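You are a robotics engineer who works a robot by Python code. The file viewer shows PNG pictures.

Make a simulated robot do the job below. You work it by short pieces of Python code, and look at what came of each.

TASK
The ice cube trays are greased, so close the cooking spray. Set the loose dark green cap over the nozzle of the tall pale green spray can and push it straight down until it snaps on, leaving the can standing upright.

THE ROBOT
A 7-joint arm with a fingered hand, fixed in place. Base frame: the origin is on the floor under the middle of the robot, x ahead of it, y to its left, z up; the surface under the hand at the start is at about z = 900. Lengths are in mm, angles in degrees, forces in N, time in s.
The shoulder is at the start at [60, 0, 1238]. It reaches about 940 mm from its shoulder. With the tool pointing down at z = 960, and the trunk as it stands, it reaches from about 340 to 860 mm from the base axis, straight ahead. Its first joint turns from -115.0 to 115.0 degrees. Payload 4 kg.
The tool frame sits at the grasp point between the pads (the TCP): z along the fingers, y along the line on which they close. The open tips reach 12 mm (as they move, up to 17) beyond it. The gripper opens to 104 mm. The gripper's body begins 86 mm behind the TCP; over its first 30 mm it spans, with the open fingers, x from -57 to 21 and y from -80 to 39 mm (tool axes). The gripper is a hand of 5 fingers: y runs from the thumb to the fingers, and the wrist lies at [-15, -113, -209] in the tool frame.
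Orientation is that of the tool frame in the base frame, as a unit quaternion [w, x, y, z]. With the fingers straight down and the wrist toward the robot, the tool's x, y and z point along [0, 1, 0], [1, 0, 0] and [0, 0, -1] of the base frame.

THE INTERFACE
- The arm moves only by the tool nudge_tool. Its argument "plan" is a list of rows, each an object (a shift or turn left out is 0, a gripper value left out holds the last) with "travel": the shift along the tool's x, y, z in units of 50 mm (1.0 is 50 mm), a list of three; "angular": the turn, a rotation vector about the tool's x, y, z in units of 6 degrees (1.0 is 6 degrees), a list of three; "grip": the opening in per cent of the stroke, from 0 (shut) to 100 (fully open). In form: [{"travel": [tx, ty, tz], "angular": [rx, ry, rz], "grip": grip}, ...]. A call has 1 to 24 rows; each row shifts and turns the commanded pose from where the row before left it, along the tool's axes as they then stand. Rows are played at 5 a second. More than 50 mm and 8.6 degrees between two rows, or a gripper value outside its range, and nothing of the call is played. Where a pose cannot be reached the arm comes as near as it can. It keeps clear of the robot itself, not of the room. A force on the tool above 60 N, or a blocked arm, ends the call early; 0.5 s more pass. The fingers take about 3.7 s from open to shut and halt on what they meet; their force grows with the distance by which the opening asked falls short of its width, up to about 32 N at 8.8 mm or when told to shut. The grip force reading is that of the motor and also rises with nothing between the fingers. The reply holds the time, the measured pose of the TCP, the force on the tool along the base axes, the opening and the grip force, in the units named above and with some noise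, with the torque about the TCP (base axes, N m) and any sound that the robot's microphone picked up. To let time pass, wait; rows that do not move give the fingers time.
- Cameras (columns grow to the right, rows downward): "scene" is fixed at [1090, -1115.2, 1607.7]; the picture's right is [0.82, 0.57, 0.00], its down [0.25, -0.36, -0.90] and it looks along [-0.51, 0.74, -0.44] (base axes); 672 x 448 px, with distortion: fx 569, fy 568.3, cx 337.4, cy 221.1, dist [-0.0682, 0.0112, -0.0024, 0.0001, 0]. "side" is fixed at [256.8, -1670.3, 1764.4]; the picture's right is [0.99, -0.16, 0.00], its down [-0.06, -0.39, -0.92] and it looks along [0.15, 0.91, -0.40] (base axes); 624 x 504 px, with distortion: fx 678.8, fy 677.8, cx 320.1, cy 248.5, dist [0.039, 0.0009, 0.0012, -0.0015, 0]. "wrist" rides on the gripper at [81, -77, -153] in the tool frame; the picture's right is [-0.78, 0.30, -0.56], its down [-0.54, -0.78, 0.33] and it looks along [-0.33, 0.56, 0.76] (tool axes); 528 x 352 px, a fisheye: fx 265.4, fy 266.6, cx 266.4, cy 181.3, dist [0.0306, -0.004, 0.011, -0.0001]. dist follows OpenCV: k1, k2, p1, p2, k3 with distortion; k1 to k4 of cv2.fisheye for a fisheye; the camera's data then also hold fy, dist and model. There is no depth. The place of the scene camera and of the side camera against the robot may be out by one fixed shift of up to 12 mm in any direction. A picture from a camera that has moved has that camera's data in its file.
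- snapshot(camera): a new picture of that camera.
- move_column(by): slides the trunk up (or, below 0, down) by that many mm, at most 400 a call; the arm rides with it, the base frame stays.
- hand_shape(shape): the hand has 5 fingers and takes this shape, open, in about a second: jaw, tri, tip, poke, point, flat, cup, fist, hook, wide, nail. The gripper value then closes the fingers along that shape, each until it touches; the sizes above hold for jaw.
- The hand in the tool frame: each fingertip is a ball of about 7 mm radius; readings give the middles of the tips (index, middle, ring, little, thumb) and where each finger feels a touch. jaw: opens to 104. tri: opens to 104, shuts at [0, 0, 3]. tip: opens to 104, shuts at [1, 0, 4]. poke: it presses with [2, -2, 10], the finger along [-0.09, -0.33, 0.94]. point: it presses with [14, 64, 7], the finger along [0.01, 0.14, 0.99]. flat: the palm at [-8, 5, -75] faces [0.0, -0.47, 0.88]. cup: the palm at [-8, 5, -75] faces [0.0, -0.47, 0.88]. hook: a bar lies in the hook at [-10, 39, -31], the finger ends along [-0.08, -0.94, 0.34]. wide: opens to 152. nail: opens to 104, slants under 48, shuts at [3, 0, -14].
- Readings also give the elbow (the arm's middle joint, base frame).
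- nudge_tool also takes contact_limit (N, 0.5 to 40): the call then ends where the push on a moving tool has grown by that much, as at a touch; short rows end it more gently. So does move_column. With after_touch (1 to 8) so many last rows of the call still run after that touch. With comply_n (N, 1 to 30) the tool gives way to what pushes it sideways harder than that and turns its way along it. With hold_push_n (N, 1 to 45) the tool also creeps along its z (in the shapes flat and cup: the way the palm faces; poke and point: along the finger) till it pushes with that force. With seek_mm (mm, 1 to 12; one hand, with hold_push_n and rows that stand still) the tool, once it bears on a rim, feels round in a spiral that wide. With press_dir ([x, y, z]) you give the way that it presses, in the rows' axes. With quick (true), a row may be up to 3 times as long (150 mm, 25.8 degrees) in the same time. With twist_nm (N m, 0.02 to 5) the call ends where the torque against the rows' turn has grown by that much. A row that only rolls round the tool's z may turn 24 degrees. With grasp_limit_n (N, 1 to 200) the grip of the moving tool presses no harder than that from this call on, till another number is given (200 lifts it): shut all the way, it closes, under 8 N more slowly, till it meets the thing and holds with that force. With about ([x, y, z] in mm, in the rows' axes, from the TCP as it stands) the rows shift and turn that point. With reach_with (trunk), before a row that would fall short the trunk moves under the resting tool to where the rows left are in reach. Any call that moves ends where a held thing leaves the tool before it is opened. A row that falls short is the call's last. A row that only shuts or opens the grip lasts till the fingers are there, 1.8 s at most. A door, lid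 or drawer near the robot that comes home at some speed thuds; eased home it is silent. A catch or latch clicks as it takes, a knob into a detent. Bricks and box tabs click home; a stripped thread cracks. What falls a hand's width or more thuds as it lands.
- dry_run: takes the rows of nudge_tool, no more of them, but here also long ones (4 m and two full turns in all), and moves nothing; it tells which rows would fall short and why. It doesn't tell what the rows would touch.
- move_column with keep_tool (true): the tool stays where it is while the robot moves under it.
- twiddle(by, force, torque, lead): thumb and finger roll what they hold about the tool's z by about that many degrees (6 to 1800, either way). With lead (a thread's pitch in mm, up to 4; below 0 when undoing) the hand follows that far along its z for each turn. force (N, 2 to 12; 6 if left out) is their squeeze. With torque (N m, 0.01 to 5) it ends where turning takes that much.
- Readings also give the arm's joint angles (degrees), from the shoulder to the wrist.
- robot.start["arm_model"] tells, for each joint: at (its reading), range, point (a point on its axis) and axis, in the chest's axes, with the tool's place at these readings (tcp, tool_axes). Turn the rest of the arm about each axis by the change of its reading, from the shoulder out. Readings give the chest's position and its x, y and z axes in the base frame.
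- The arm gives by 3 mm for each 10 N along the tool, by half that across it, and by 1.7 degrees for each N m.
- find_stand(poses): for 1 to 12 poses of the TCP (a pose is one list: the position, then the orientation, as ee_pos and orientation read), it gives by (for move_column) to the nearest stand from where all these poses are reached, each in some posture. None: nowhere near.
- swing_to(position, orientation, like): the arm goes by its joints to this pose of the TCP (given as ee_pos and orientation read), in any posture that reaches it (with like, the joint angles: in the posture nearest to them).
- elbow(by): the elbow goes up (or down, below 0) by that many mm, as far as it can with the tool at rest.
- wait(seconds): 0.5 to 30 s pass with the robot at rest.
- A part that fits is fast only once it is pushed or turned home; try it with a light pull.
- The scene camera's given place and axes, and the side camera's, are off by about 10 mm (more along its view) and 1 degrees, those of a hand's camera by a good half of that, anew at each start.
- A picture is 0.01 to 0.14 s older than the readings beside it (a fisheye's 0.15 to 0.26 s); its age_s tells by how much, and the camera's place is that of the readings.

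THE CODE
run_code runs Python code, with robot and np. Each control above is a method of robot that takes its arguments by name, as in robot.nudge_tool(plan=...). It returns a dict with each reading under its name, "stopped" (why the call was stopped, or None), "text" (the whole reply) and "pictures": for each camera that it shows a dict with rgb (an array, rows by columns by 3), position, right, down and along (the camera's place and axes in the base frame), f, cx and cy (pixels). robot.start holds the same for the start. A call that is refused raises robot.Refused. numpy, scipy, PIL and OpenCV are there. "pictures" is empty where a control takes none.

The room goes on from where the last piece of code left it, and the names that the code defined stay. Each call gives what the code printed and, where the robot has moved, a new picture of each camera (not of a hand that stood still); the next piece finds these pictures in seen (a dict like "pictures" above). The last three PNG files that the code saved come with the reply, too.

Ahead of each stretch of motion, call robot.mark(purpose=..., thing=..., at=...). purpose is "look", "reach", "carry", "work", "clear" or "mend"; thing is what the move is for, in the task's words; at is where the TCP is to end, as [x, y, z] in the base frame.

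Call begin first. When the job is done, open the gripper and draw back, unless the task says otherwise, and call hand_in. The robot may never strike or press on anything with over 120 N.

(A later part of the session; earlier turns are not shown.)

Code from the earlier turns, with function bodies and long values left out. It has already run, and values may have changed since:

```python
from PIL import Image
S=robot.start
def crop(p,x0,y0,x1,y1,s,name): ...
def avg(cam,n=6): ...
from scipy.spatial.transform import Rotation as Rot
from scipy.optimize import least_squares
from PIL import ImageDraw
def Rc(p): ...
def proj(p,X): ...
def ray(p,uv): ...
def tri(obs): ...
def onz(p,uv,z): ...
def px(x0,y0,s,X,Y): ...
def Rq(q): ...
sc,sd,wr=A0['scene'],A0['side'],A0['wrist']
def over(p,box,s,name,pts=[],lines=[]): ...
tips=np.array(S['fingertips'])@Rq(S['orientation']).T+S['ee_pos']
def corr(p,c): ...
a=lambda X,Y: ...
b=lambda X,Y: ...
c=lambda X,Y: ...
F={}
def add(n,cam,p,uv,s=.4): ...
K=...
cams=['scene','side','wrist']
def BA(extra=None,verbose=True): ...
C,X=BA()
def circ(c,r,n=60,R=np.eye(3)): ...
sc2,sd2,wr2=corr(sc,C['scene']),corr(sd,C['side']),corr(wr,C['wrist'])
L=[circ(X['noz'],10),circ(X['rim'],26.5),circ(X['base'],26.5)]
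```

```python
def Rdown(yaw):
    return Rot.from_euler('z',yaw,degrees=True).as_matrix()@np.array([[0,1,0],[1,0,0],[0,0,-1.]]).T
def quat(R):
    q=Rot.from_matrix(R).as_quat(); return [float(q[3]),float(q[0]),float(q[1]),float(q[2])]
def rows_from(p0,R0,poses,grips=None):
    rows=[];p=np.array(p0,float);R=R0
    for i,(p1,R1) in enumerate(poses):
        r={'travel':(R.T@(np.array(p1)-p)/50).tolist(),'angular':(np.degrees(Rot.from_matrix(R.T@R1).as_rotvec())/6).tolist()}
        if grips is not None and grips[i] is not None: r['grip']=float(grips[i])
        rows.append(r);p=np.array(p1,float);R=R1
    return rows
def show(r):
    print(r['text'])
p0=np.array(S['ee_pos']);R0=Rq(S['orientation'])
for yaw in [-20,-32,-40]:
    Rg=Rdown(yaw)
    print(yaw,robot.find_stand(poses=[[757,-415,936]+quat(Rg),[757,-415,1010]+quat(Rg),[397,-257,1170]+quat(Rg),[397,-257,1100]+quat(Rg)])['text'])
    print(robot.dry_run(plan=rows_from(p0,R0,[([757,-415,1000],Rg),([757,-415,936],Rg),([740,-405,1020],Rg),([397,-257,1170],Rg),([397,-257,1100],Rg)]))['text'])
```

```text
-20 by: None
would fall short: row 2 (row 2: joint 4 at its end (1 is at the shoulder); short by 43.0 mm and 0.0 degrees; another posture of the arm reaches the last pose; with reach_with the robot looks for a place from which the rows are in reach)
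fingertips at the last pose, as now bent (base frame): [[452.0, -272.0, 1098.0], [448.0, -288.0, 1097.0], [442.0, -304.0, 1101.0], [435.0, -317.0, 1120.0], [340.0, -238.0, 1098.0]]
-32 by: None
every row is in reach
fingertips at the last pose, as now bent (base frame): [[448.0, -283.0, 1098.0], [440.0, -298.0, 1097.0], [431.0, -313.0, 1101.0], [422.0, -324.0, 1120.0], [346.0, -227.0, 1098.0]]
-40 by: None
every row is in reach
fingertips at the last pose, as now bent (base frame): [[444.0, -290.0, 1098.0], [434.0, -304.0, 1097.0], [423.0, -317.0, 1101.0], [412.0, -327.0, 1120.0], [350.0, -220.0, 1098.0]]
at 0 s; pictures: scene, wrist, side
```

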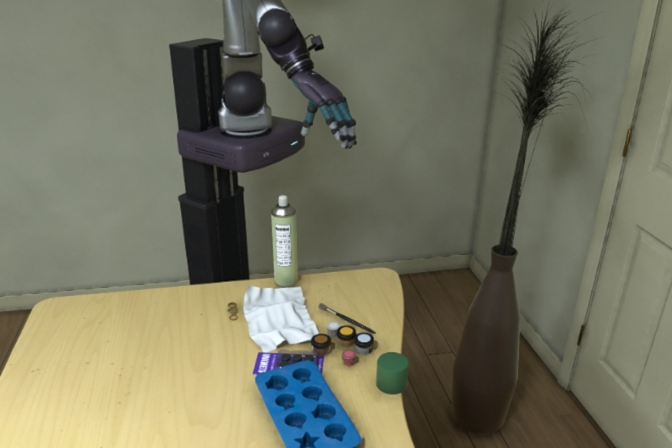

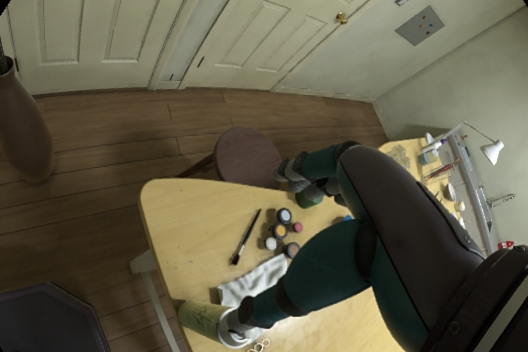

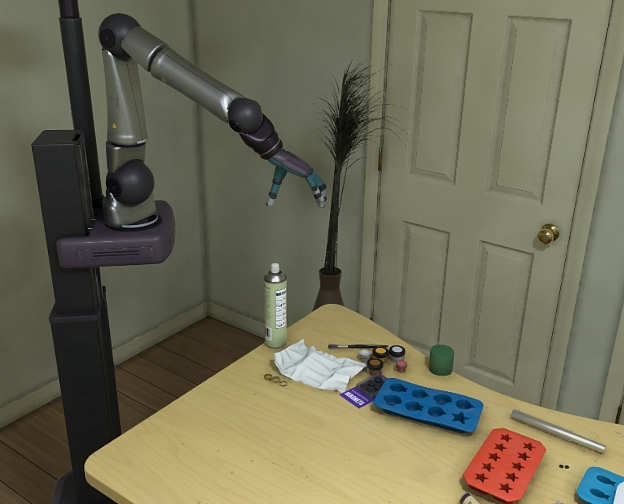

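```python
from scipy.spatial.transform import Slerp
YAW=-36; TILT=9
Rg=Rdown(YAW)@Rot.from_euler('x',-TILT,degrees=True).as_matrix()
print(Rg.T)
def bez(ctrl,n):
    ctrl=np.array(ctrl,float); t=np.linspace(0,1,400)[:,None]; P=[np.tile(c,(400,1)) for c in ctrl]
    while len(P)>1: P=[(1-t)*P[i]+t*P[i+1] for i in range(len(P)-1)]
    P=P[0]; s=np.r_[0,np.cumsum(np.linalg.norm(np.diff(P,axis=0),axis=1))]; s/=s[-1]
    u=np.arange(1,n+1)/n; u=3*u**2-2*u**3
    return np.stack([np.interp(u,s,P[:,k]) for k in range(3)],1),u
def path(p0,R0,ctrl,R1,n,g0=None,g1=None):
    P,u=bez([p0]+list(ctrl),n); sl=Slerp([0,1],Rot.from_matrix([R0,R1]))
    return rows_from(p0,R0,[(P[i],sl(min(1,u[i])).as_matrix()) for i in range(n)],None if g1 is None else [g1]*n)
pre=np.array([755,-413,992.])
plan=path(p0,R0,[[600,-280,1215],[750,-409,1120],pre],Rg,16,100,82)
d=robot.dry_run(plan=plan+rows_from(pre,Rg,[([757,-415,934],Rg)])); print(d['text'])
print(max(np.linalg.norm(r['travel']) for r in plan), (Rg@[-15,-113,-209]))
if 'every row' in d['text'] and Rg[2,1]>0:
    robot.mark(purpose='reach',thing='dark green cap',at=[757,-415,934])
    show(robot.hand_shape(shape='tri'))
    r=robot.nudge_tool(plan=plan); show(r)
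```

```text
[[ 0.59  0.81  0.  ]
 [ 0.8  -0.58  0.16]
 [ 0.13 -0.09 -0.99]]
every row is in reach
fingertips at the last pose, as now bent (base frame): [[807.0, -444.0, 942.0], [798.0, -458.0, 941.0], [788.0, -472.0, 945.0], [775.0, -481.0, 963.0], [710.0, -381.0, 924.0]]
0.9068111244175296 [-125.56   72.68  188.75]
clock: 0.9
ee_pos: [452.1, -173.7, 1232.6]
orientation: [-0.001, 0.708, 0.706, -0.001]
wrist_force: [-0.1, 0.4, 0.5]
ft_torque: [0.01, -0.02, 0.02]
grip_width: 102.1
finger_force: 0.1
shape: tri
fingertips: [[8.7, 57.3, 2.4], [-8.4, 59.4, 4.1], [-25.5, -7.5, -50.2], [-37.3, -7.7, -56.8], [-0.5, -58.2, 2.0]]
joint angles: [40.5, 3.0, 6.4, 111.7, 32.5, 38.1, -55.2]
elbow: [72.1, -13.3, 1589.3]
trunk travel left (down, up): [-818.0, 172.0]
chest position: [0.7, -1.1, 1237.5]
chest axes: [[1.0, -0.0001, -0.0007], [0.0001, 1.0, -0.0002], [0.0007, 0.0002, 1.0]]
clock: 5.3
ee_pos: [754.4, -411.6, 993.9]
orientation: [0.07, 0.888, 0.453, 0.036]
wrist_force: [-0.5, -0.5, 0.6]
ft_torque: [0.01, 0.0, 0.0]
grip_width: 86.8
finger_force: 0.1
shape: tri
fingertips: [[8.7, 49.4, 3.3], [-8.3, 49.2, 3.4], [-25.1, -6.3, -55.2], [-35.6, -8.1, -62.1], [0.0, -51.0, 3.2]]
joint angles: [25.0, 76.6, -18.8, 38.0, 23.3, 21.3, -4.2]
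elbow: [371.6, -143.1, 1319.2]
joints allow a turn about the tool's z of: [40.0, -40.0]
trunk travel left (down, up): [-818.0, 172.0]
chest position: [3.3, -0.5, 1237.1]
chest axes: [[1.0, 0.0, -0.0022], [0.0, 1.0, 0.0006], [0.0022, -0.0006, 1.0]]
at 5 s; pictures: scene, wrist, side
```

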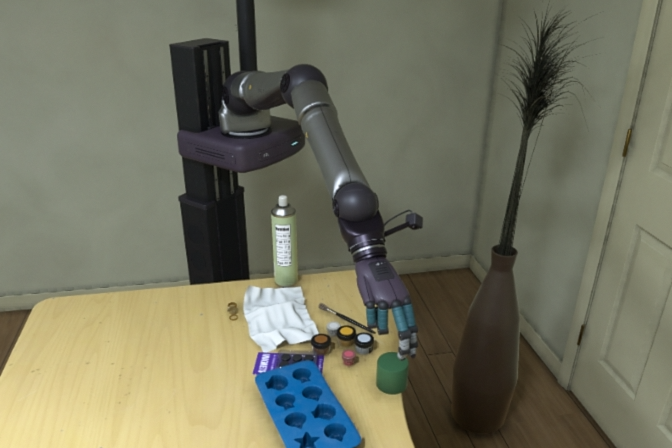

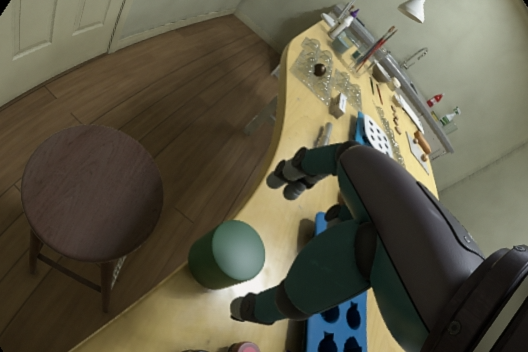

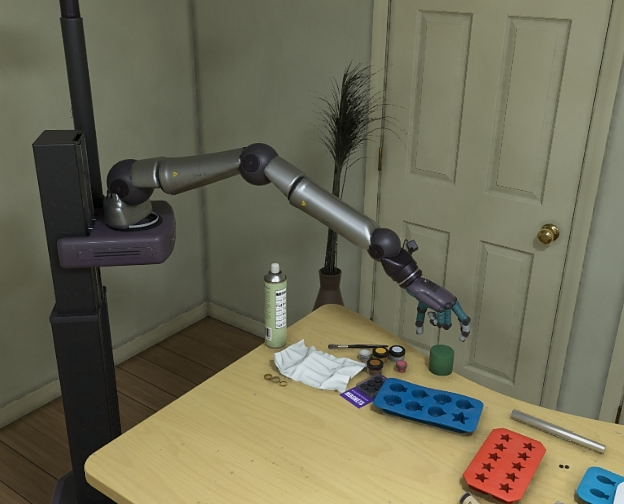

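```python
def grab(n=5):
    out={};rs=[]
    for cam in cams:
        ps=[]
        for i in range(n):
            r=robot.snapshot(camera=cam); rs.append(r); ps.append(r['pictures'][cam])
        p=dict(ps[-1]); p['rgb']=np.clip(np.mean([q['rgb'].astype(float) for q in ps],0)+.5,0,255).astype(np.uint8)
        for k in ['position','right','down','along']: p[k]=np.mean([q[k] for q in ps],0)
        out[cam]=p
    out['rs']=rs
    return out
A1=grab(); r1=r
print(A1['rs'][-1]['text'])
print([q['pictures']['wrist']['position'] for q in A1['rs'][-5:]])
tips1=np.array(r1['fingertips'])@Rq(r1['orientation']).T+r1['ee_pos']
L=[circ(X['cap'],26.5),circ(X['cap']-[0,0,48],26.5)]
over(corr(A1['scene'],C['scene']),(350,300,440,400),10,'a.png',tips1,L)
over(corr(A1['side'],C['side']),(400,295,490,385),10,'b.png',tips1,L)
over(corr(A1['wrist'],C['wrist']),(170,140,340,352),6,'c.png',tips1,L)
```

```text
taken
[array([ 720.2, -290.6, 1132.2]), array([ 720.2, -290.6, 1132.2]), array([ 720.2, -290.6, 1132.2]), array([ 720.2, -290.6, 1132.2]), array([ 720.2, -290.6, 1132.2])]
at 5 s; pictures: a.png, b.png, c.png
```

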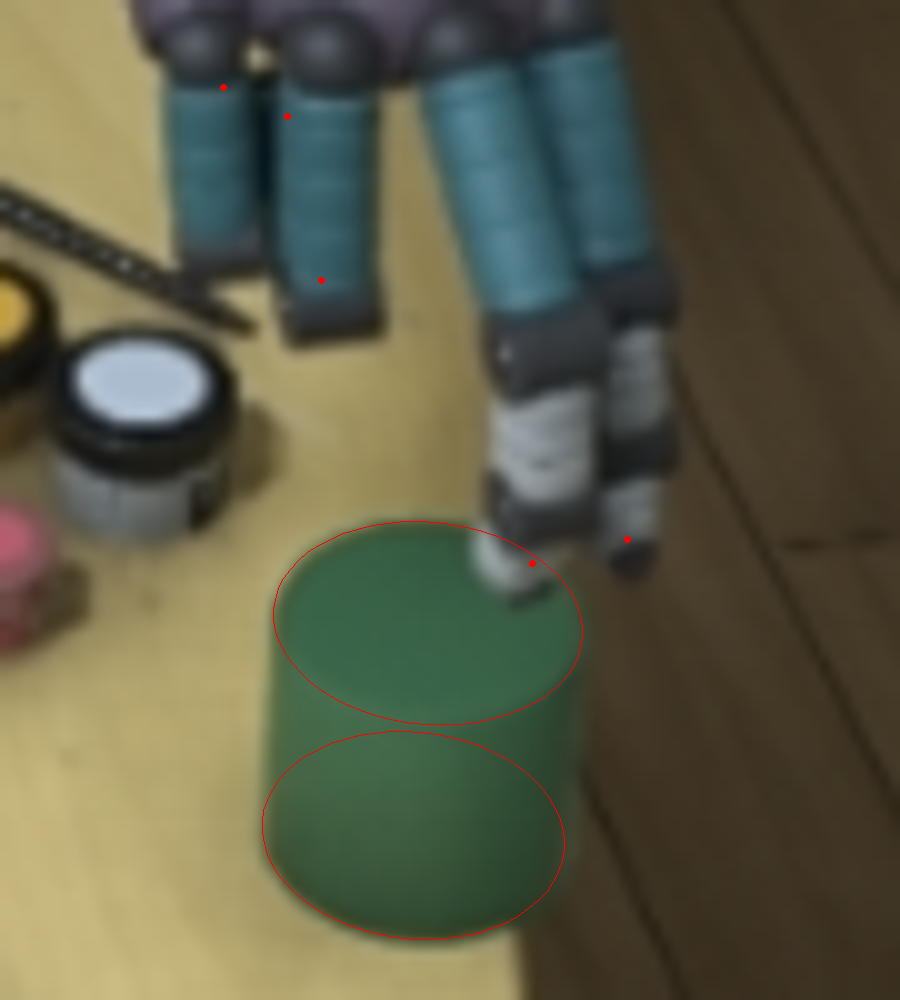

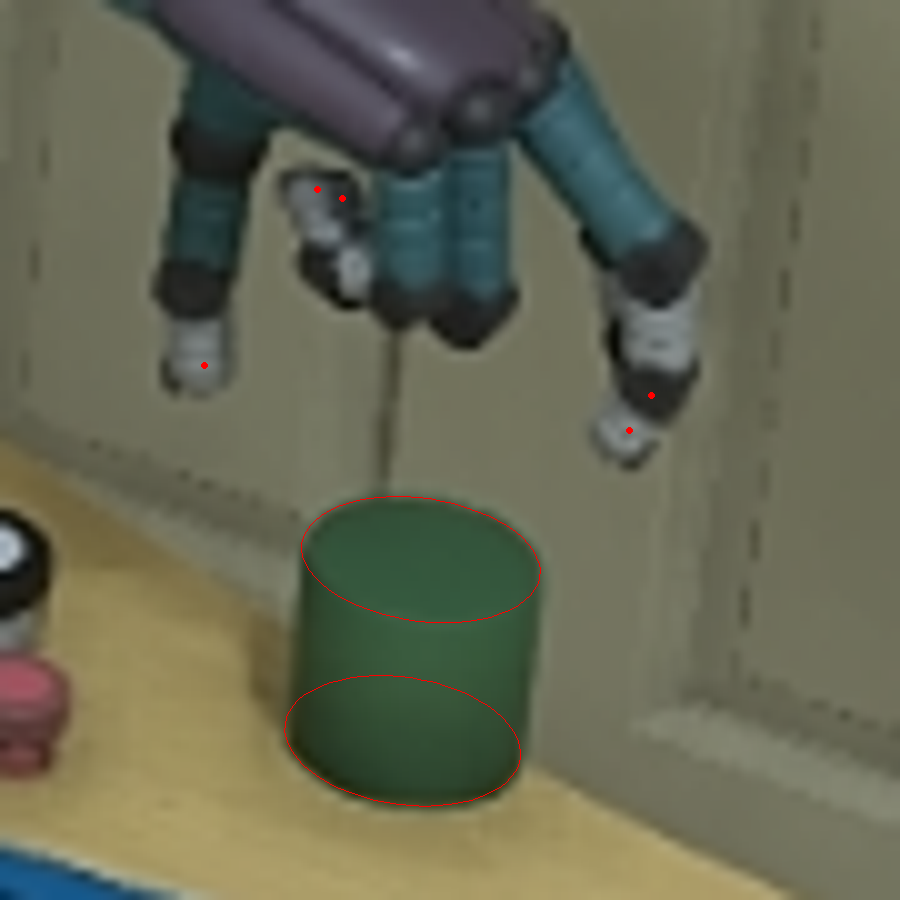

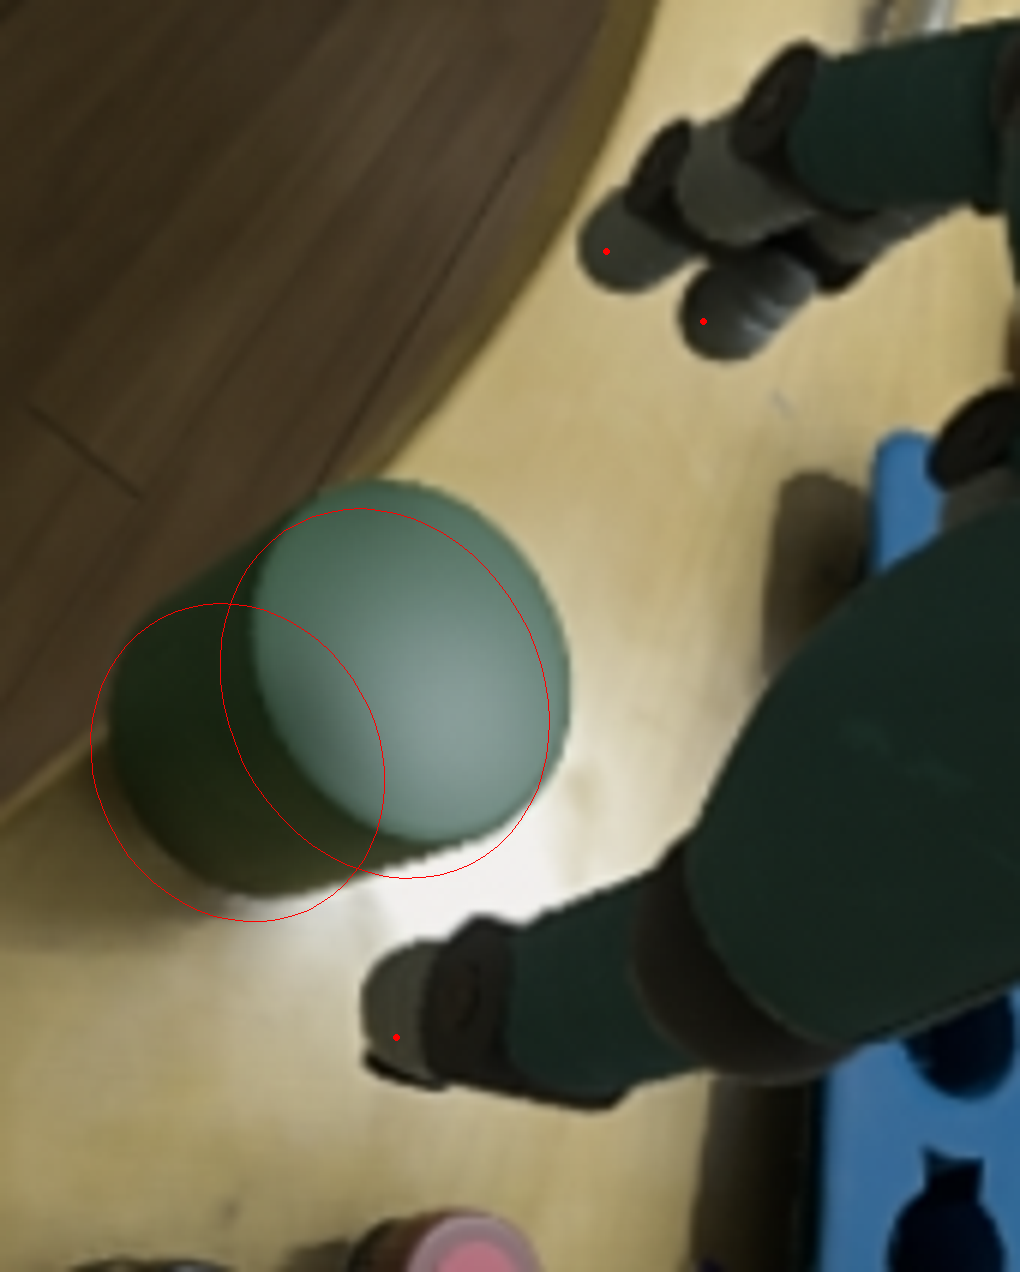

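```python
from scipy.ndimage import map_coordinates, gaussian_filter
def edges(p,uv,w=3,closed=False):
    im=gaussian_filter(p['rgb'].astype(float),(0.5,0.5,0)); t=np.gradient(uv,axis=0); t/=np.linalg.norm(t,axis=1)[:,None]; n=np.stack([t[:,1],-t[:,0]],1)
    s=np.arange(-w,w+.01,.1); out=[];st=[]
    for u,m in zip(uv,n):
        q=u+s[:,None]*m; v=np.stack([map_coordinates(im[:,:,k],[q[:,1],q[:,0]],order=1,mode='nearest') for k in range(3)],1)
        g=gaussian_filter(np.linalg.norm(np.gradient(v,axis=0),axis=1)*10,5,mode='nearest'); i=g.argmax(); out.append(q[i]); st.append(g[i] if 1<i<len(s)-2 else 0)
    return np.array(out),np.array(st)
def cdist(p,c,r,pts,R=np.eye(3)):
    u=proj(p,circ(c,r,121,R)); a=u[:-1];d=u[1:]-a; L=np.linalg.norm(d,axis=1); mid=a+d/2
    i=np.linalg.norm(pts[:,None]-mid[None],axis=2).argmin(1); e=pts-a[i]
    return (e[:,0]*d[i,1]-e[:,1]*d[i,0])/L[i]
def dots(p,box,s,name,uvs,lines=[]):
    over(p,box,s,name,lines=lines); im=Image.open(name); d=ImageDraw.Draw(im)
    for u in uvs:
        u=(np.array(u)+.5-box[:2])*s; d.ellipse([u[0]-2,u[1]-2,u[0]+2,u[1]+2],fill='yellow')
    im.save(name)
w1=A1['wrist']; w1c=corr(w1,C['wrist'])
u=proj(w1c,circ(X['cap'],26,37))+np.array([26.5,-32.5])/6
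Et,st=edges(w1,u,2.5); Et=Et[st>3]
u=proj(w1c,circ(X['cap']-[0,0,48],26,49))+np.array([15,-23])/6
Eb,st=edges(w1,u,2.5); cu=u.mean(0); m=((u-cu)@np.array([-.9,.42])>6)&(st>3); Eb=Eb[m]
CE=[('wrist',w1,'cap',0,Et),('wrist',w1,'cap',1,Eb)]
K=[k for k in K if k[0]!='wrist']
e=lambda X_,Y_:px(170,140,6,X_,Y_)
K+=[('wrist',w1,tips1[0],e(628,241),1),('wrist',w1,tips1[1],e(728,313),1),('wrist',w1,tips1[4],e(425,1005),1.2)]
K+=[('scene',A1['scene'],tips1[1],px(350,300,10,514,556),.8),('side',A1['side'],tips1[1],px(400,295,10,624,432),.5),('side',A1['side'],tips1[4],px(400,295,10,200,362),.5)]
add('pink','wrist',w1,e(478,1282),1.5)
def BA2(verbose=True):
    names=[n for n in F if len(F[n])>1]
    X0=np.array([X[n] if n in X else tri([(corr(o[1],C[o[0]]),o[2]) for o in F[n]])[0] for n in names])
    def res(v):
        C=dict(zip(cams,v[:18].reshape(3,6))); rc,hc=v[18:20]; X=dict(zip(names,v[20:].reshape(-1,3))); r=[]
        cache={}
        def cp(cam,p):
            if id(p) not in cache: cache[id(p)]=corr(p,C[cam])
            return cache[id(p)]
        for n in names:
            for cam,p,uv,s in F[n]: r+=list((proj(cp(cam,p),X[n])[0]-uv)/s)
        for cam,p,Y,uv,s in K: r+=list((proj(cp(cam,p),Y)[0]-uv)/s)
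        r+=list(C['scene']/[11,11,16,1,1,1])+list(C['side']/[11,11,16,1,1,1])+list(C['wrist']/[5,5,7,.6,.6,.6])
        r+=list((X['noz']-X['base'])[:2]/1)+list((X['noz']-X['rim'])[:2]/.5)
        zt=X['speck'][2]
        r+=[(X['card1'][2]-zt-1)/1,(X['card2'][2]-zt-1)/1,(X['ring3'][2]-zt-1.5)/1,(X['base'][2]-zt)/3,(X['blue'][2]-X['brown'][2])/1,(zt-900)/10,(X['cap'][2]-hc-zt)/.7]
        for cam,p,n,k,E in CE: r+=list(cdist(cp(cam,p),X[n]-[0,0,k*hc],rc,E)/.7)
        return np.array(r)
    o=least_squares(res,np.r_[np.concatenate([C[k] for k in cams]),26.3,48,X0.ravel()],loss='soft_l1',f_scale=2)
    sg=np.sqrt(np.diag(np.linalg.inv(o.jac.T@o.jac)))
    C_=dict(zip(cams,o.x[:18].reshape(3,6))); X_=dict(zip(names,o.x[20:].reshape(-1,3)))
    print('cost',o.cost,len(o.fun)-len(o.x),o.x[18:20]); print(C_,sg[:18])
    for i,n in enumerate(names):
        if n in('noz','rim','base','cap','speck','pink'): print(n,X_[n],sg[20+3*i:23+3*i],[np.round(proj(corr(p,C_[cam]),X_[n])[0]-uv,1).tolist() for cam,p,uv,s in F[n]])
    print([(cam,np.round(proj(corr(p,C_[cam]),Y)[0]-uv,1).tolist()) for cam,p,Y,uv,s in K])
    return C_,X_,o.x[18],o.x[19]
C,X,rc,hc=BA2()
L=[circ(X['cap'],rc),circ(X['cap']-[0,0,hc],rc)]
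dots(corr(w1,C['wrist']),(180,210,280,300),10,'c.png',np.r_[Et,Eb],L)
```

```text
cost 22.50983986698207 126 [26.48 50.95]
{'scene': array([11.15,  7.88,  4.61,  0.61, -0.91,  0.18]), 'side': array([ 0.38, -1.27, -2.56,  0.14, -0.43,  1.18]), 'wrist': array([-4.46, -5.15, -0.11, -0.43, -0.73,  0.14])} [5.6  5.69 2.92 0.28 0.29 0.16 7.8  7.11 3.51 0.26 0.28 0.12 0.75 0.73
 1.46 0.12 0.15 0.24]
pink [ 666.93 -413.66  923.32] [0.74 1.04 1.03] [[-0.1, 0.1], [0.1, 0.0], [0.1, -0.2], [-0.2, 1.5]]
speck [ 505.9  -268.04  900.5 ] [0.98 1.34 1.09] [[-0.1, 0.1], [-0.0, -0.1]]
noz [ 396.49 -256.62 1110.24] [0.97 1.44 1.12] [[0.1, -0.0], [-0.0, 0.0]]
rim [ 396.46 -256.63 1076.82] [0.98 1.42 1.21] [[-0.1, 0.1], [-0.2, -0.2], [0.3, -1.6]]
base [ 396.68 -256.45  902.31] [1.25 1.7  1.95] [[-0.2, 0.7], [-0.4, -0.3]]
cap [ 758.49 -417.71  950.51] [0.47 0.62 0.72] [[-0.2, -0.1], [0.1, -0.3]]
[('scene', [0.5, -0.5]), ('scene', [-0.4, -0.1]), ('scene', [0.2, 0.6]), ('side', [0.4, -0.3]), ('side', [0.2, 0.4]), ('wrist', [0.3, -0.2]), ('wrist', [-0.7, -0.6]), ('wrist', [0.8, 1.1]), ('scene', [0.7, 0.4]), ('side', [-0.4, 0.0]), ('side', [-0.2, 0.4])]
at 5 s; pictures: c.png
```

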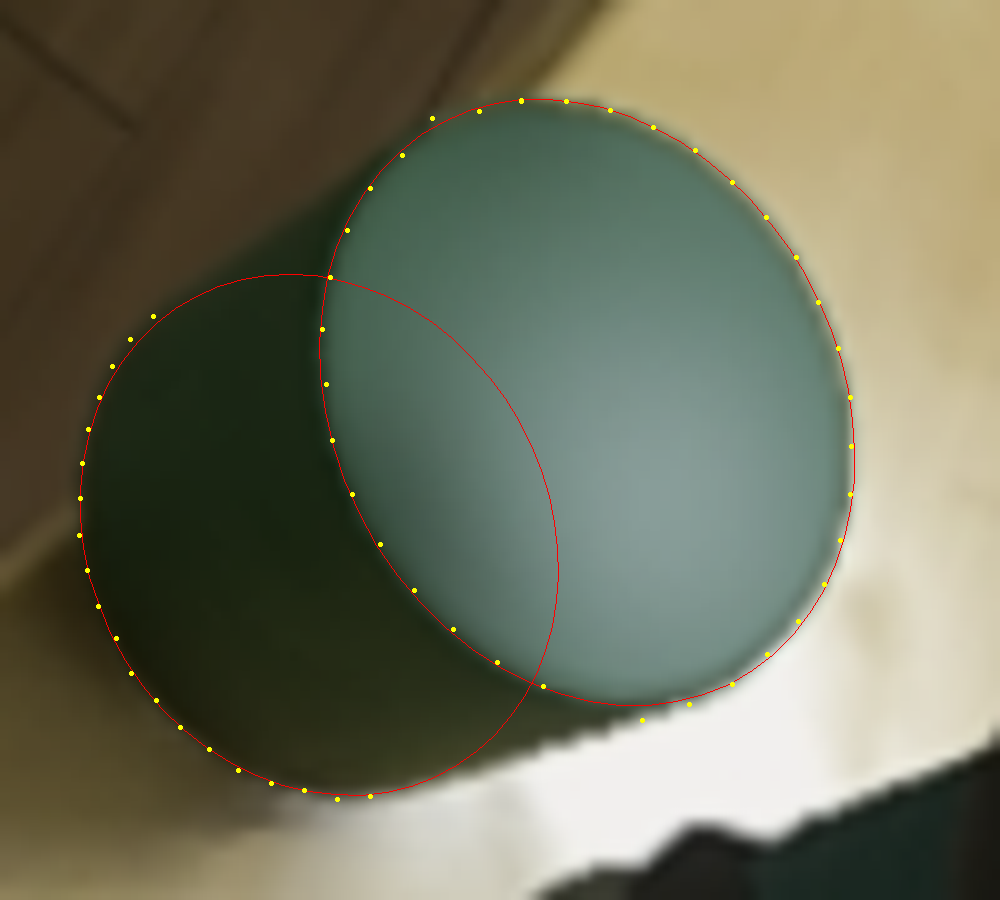

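```python
s1,d1=corr(A1['scene'],C['scene']),corr(A1['side'],C['side'])
R1=Rq(r1['orientation'])
for ua,ub in [((333,308),(470,305)),((222,245),(405,292))]:
    Y,e_=tri([(s1,px(350,300,10,*ua)),(d1,px(400,295,10,*ub))]); print(Y,R1.T@(Y-r1['ee_pos']),Y-r1['ee_pos'],e_)
```

```text
[ 751.91 -446.24 1032.38] [-29.49  24.13 -35.14] [ -2.49 -34.64  38.48] [array([ 0., -0.]), array([0., 0.])]
[ 734.21 -452.36 1040.79] [-44.83  14.84 -45.14] [-20.19 -40.76  46.89] [array([-0. ,  0.2]), array([-0.1, -0.2])]
at 5 s; pictures: none, as the robot has not moved
```

```python
G=np.array([758.1,-417.4,934.5])
robot.mark(purpose='reach',thing='dark green cap',at=G.tolist())
plan=path(np.array(r1['ee_pos']),R1,[G+[0,0,35],G],Rg,5,None,72)
plan+=[{'grip':0},{}]
r2=robot.nudge_tool(plan=plan,grasp_limit_n=25); show(r2)
```

```text
clock: 8.7
ee_pos: [758.1, -418.5, 935.5]
orientation: [0.07, 0.888, 0.453, 0.036]
wrist_force: [0.1, 0.1, 1.1]
mean force: [-0.18, 0.12, 0.73]
ft_torque: [0.02, 0.0, 0.01]
grip_width: 42.5
finger_force: 25.2
shape: tri
fingertips: [[8.9, 30.8, 4.6], [-9.5, 29.4, 3.9], [-25.1, -6.5, -61.9], [-36.2, -6.9, -68.3], [0.0, -33.3, 2.5]]
touch: [[9.0, 25.8, 4.0], [-7.2, 26.9, 2.4], -, -, [0.2, -27.5, 3.5]]
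joint angles: [26.3, 85.4, -19.2, 30.0, 23.1, 20.3, -2.4]
elbow: [373.4, -153.0, 1265.7]
joints allow a turn about the tool's z of: [30.0, -30.0]
trunk travel left (down, up): [-818.0, 172.0]
chest position: [3.3, -0.6, 1237.1]
chest axes: [[1.0, 0.0, -0.0022], [0.0, 1.0, 0.0006], [0.0022, -0.0006, 1.0]]
at 9 s; pictures: scene, wrist, side
```

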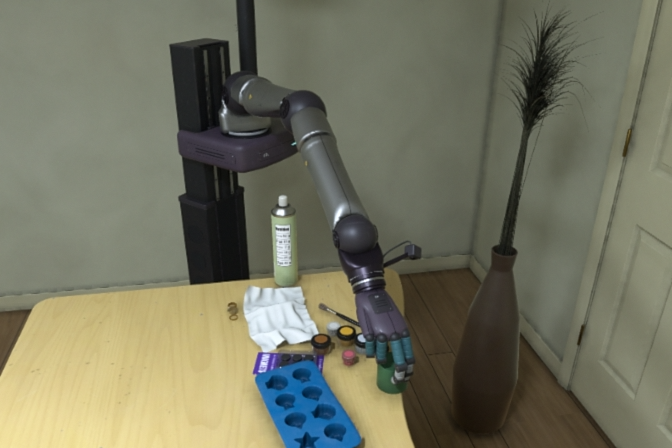

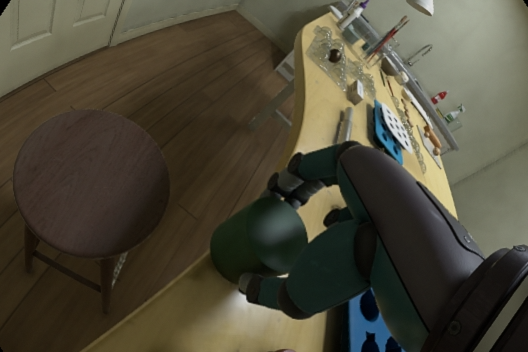

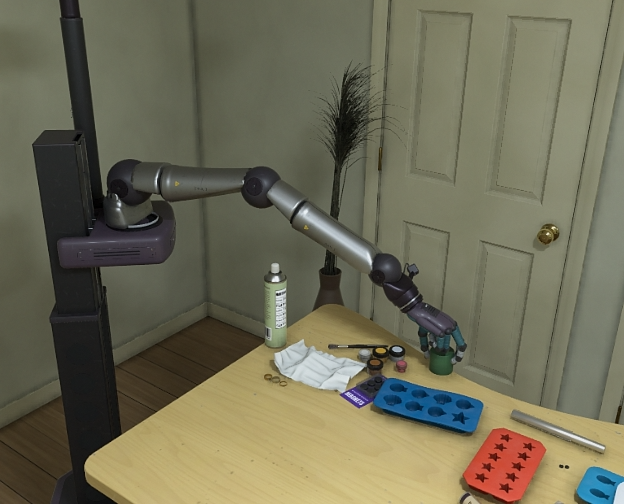

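```python
A2=grab()
tips2=np.array(r2['fingertips'])@Rq(r2['orientation']).T+r2['ee_pos']
L=[circ(X['cap'],rc),circ(X['cap']-[0,0,hc],rc)]
over(corr(A2['scene'],C['scene']),(350,320,440,410),10,'a.png',tips2,L)
over(corr(A2['side'],C['side']),(400,305,490,395),10,'b.png',tips2,L)
over(corr(A2['wrist'],C['wrist']),(195,160,335,320),7,'c.png',tips2,L)
```

```text
at 9 s; pictures: a.png, b.png, c.png
```

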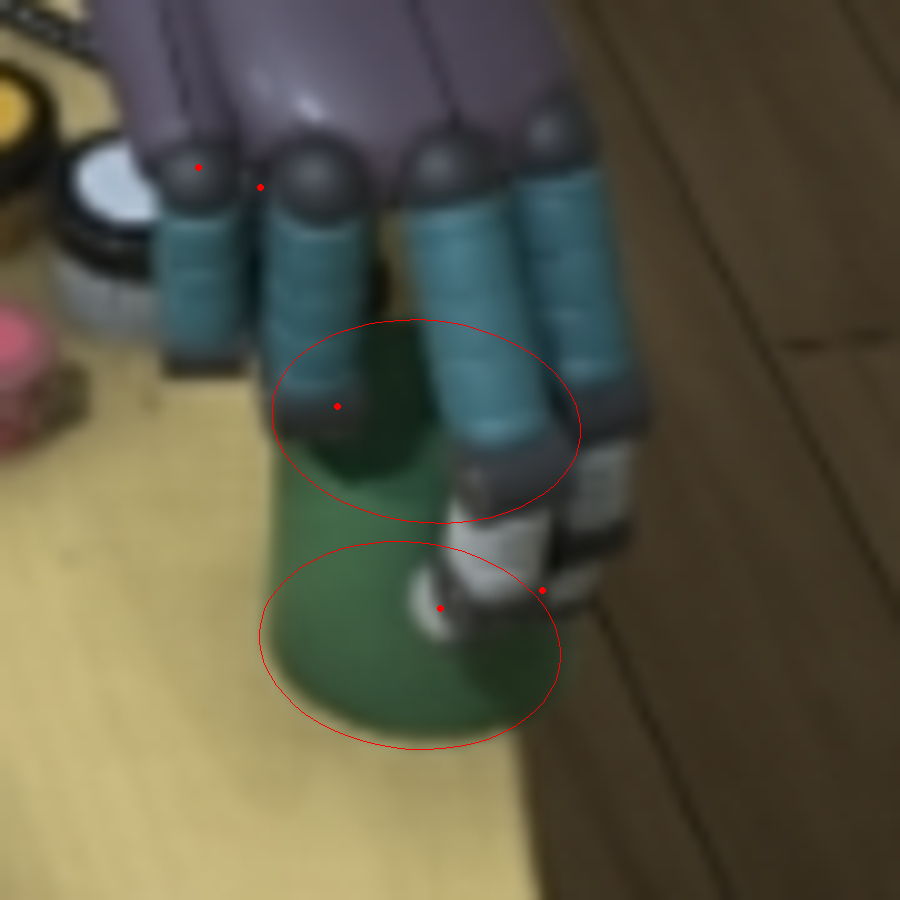

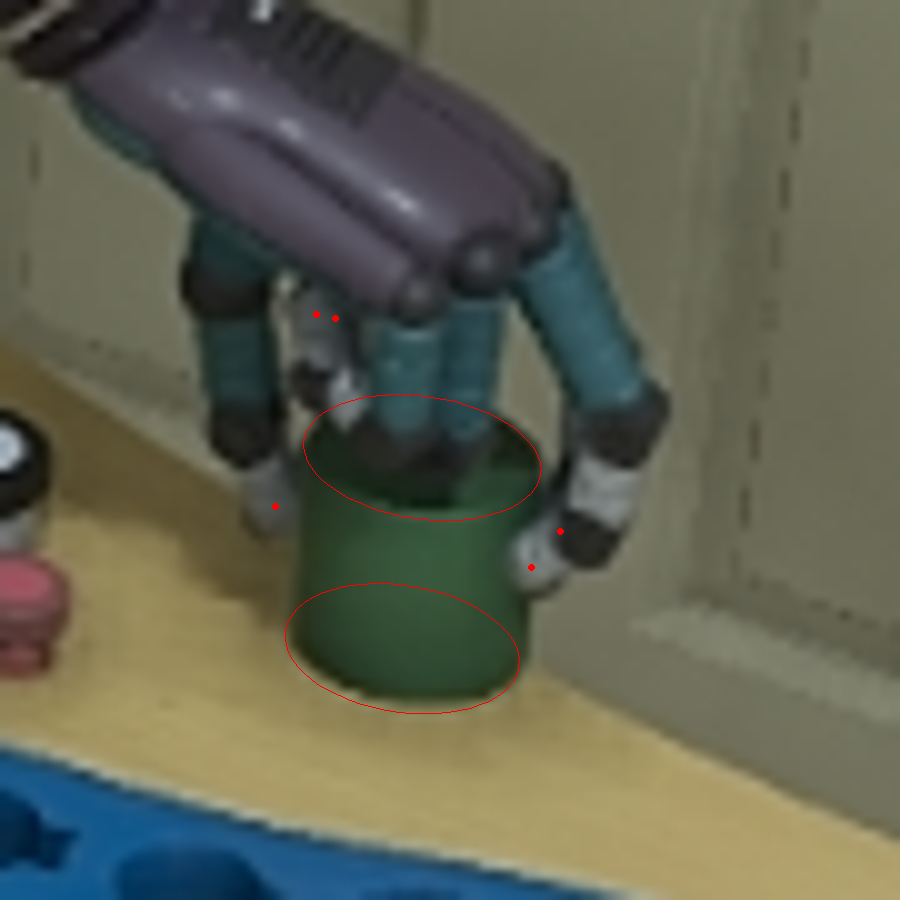

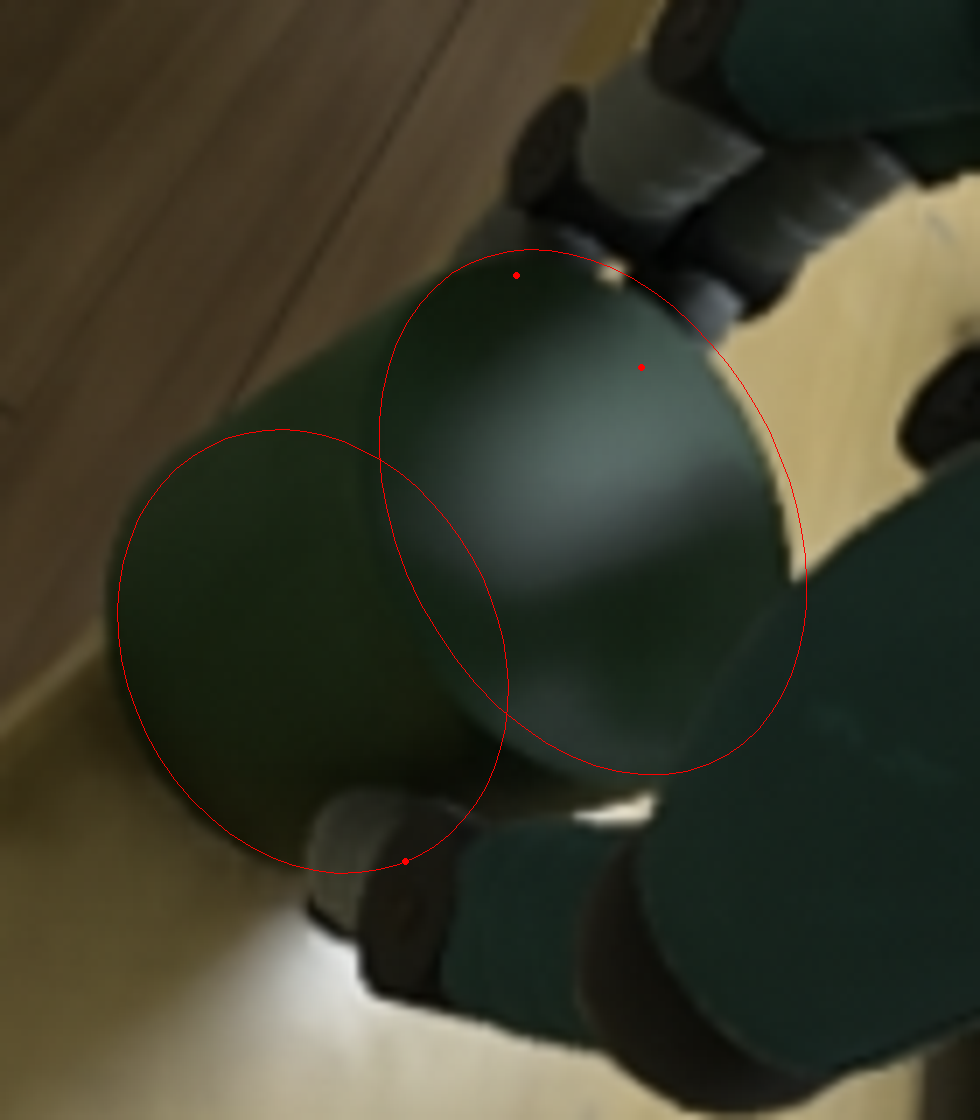

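```python
H=np.array([396.,-258,1156])
p2=np.array(r2['ee_pos']);R2=Rq(r2['orientation'])
plan=path(p2,R2,[p2+[-5,3,170],[530,-318,1215],H],R2,20)
P,u=bez([p2,p2+[-5,3,170],[530,-318,1215],H],20); print(P[-9:])
d=robot.dry_run(plan=plan+[{'travel':(R2.T@[0,0,-1.1]).tolist()}]); print(d['text'])
if 'every row' in d['text']:
    robot.mark(purpose='carry',thing='dark green cap',at=H.tolist())
    r3=robot.nudge_tool(plan=plan); show(r3)
```

```text
[[ 558.97 -330.31 1159.87]
 [ 526.64 -316.03 1167.62]
 [ 495.87 -302.42 1171.51]
 [ 467.74 -289.95 1171.91]
 [ 443.24 -279.07 1169.53]
 [ 423.23 -270.16 1165.41]
 [ 408.39 -263.54 1160.89]
 [ 399.18 -259.42 1157.36]
 [ 396.   -258.   1156.  ]]
every row is in reach
fingertips at the last pose, as now bent (base frame): [[426.0, -269.0, 1100.0], [415.0, -283.0, 1100.0], [368.0, -269.0, 1159.0], [361.0, -277.0, 1165.0], [370.0, -239.0, 1091.0]]
clock: 14.2
ee_pos: [396.8, -258.8, 1153.5]
orientation: [0.07, 0.888, 0.453, 0.036]
wrist_force: [-0.6, 0.3, -0.1]
ft_torque: [0.0, -0.02, -0.01]
grip_width: 41.8
finger_force: 24.6
shape: tri
fingertips: [[8.9, 30.8, 4.6], [-11.1, 29.4, 4.2], [-24.6, -4.3, -65.0], [-37.5, -4.9, -71.1], [0.0, -33.3, 2.5]]
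touch: [[8.0, 26.3, 3.8], [-8.5, 25.4, 2.5], -, -, [1.7, -27.8, 4.7]]
joint angles: [81.7, 6.4, 42.0, 129.4, 33.1, 0.0, -38.9]
elbow: [68.4, -38.5, 1587.5]
joints allow a turn about the tool's z of: [0.0, 0.0]
trunk travel left (down, up): [-818.0, 172.0]
chest position: [-0.1, 0.7, 1237.3]
chest axes: [[1.0, 0.0, -0.0005], [0.0, 1.0, 0.0], [0.0005, 0.0, 1.0]]
at 14 s; pictures: scene, wrist, side
```

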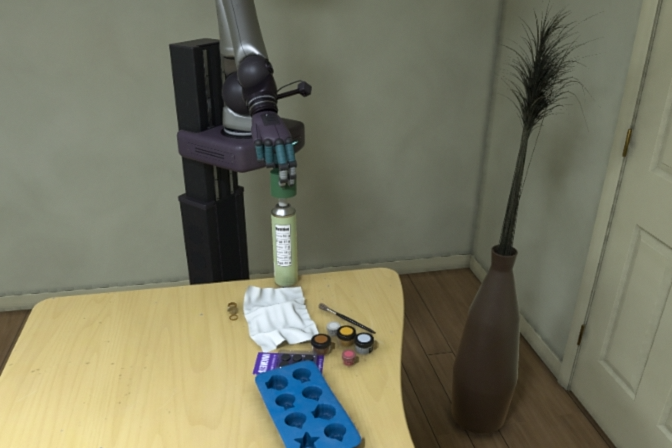

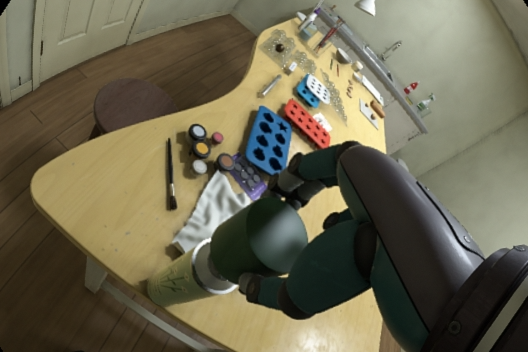

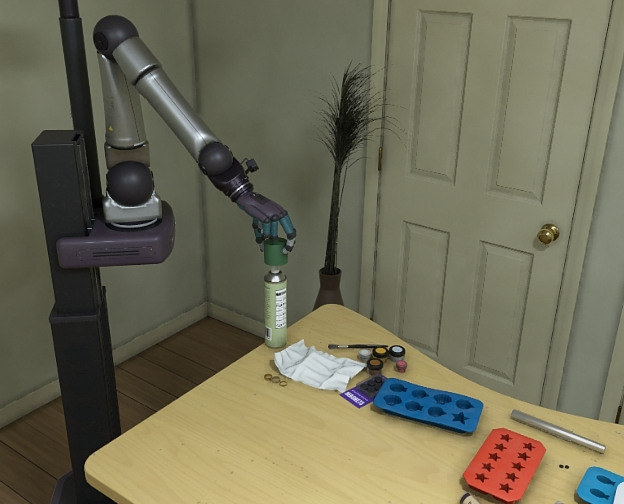

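```python
A3=grab(8)
p3=np.array(r3['ee_pos']);R3=Rq(r3['orientation'])
ct=X['cap']+[0.3,1.3,0]-p2+p3
L=[circ(ct,rc),circ(ct-[0,0,hc],rc),circ(X['rim'],26.5),circ(X['base'],26.5)]
over(corr(A3['scene'],C['scene']),(250,150,320,240),12,'a.png',[],L)
over(corr(A3['side'],C['side']),(240,220,310,310),12,'b.png',[],L)
over(corr(A3['wrist'],C['wrist']),(135,180,315,320),7,'c.png',[],L)
```

```text
at 14 s; pictures: a.png, b.png, c.png
```

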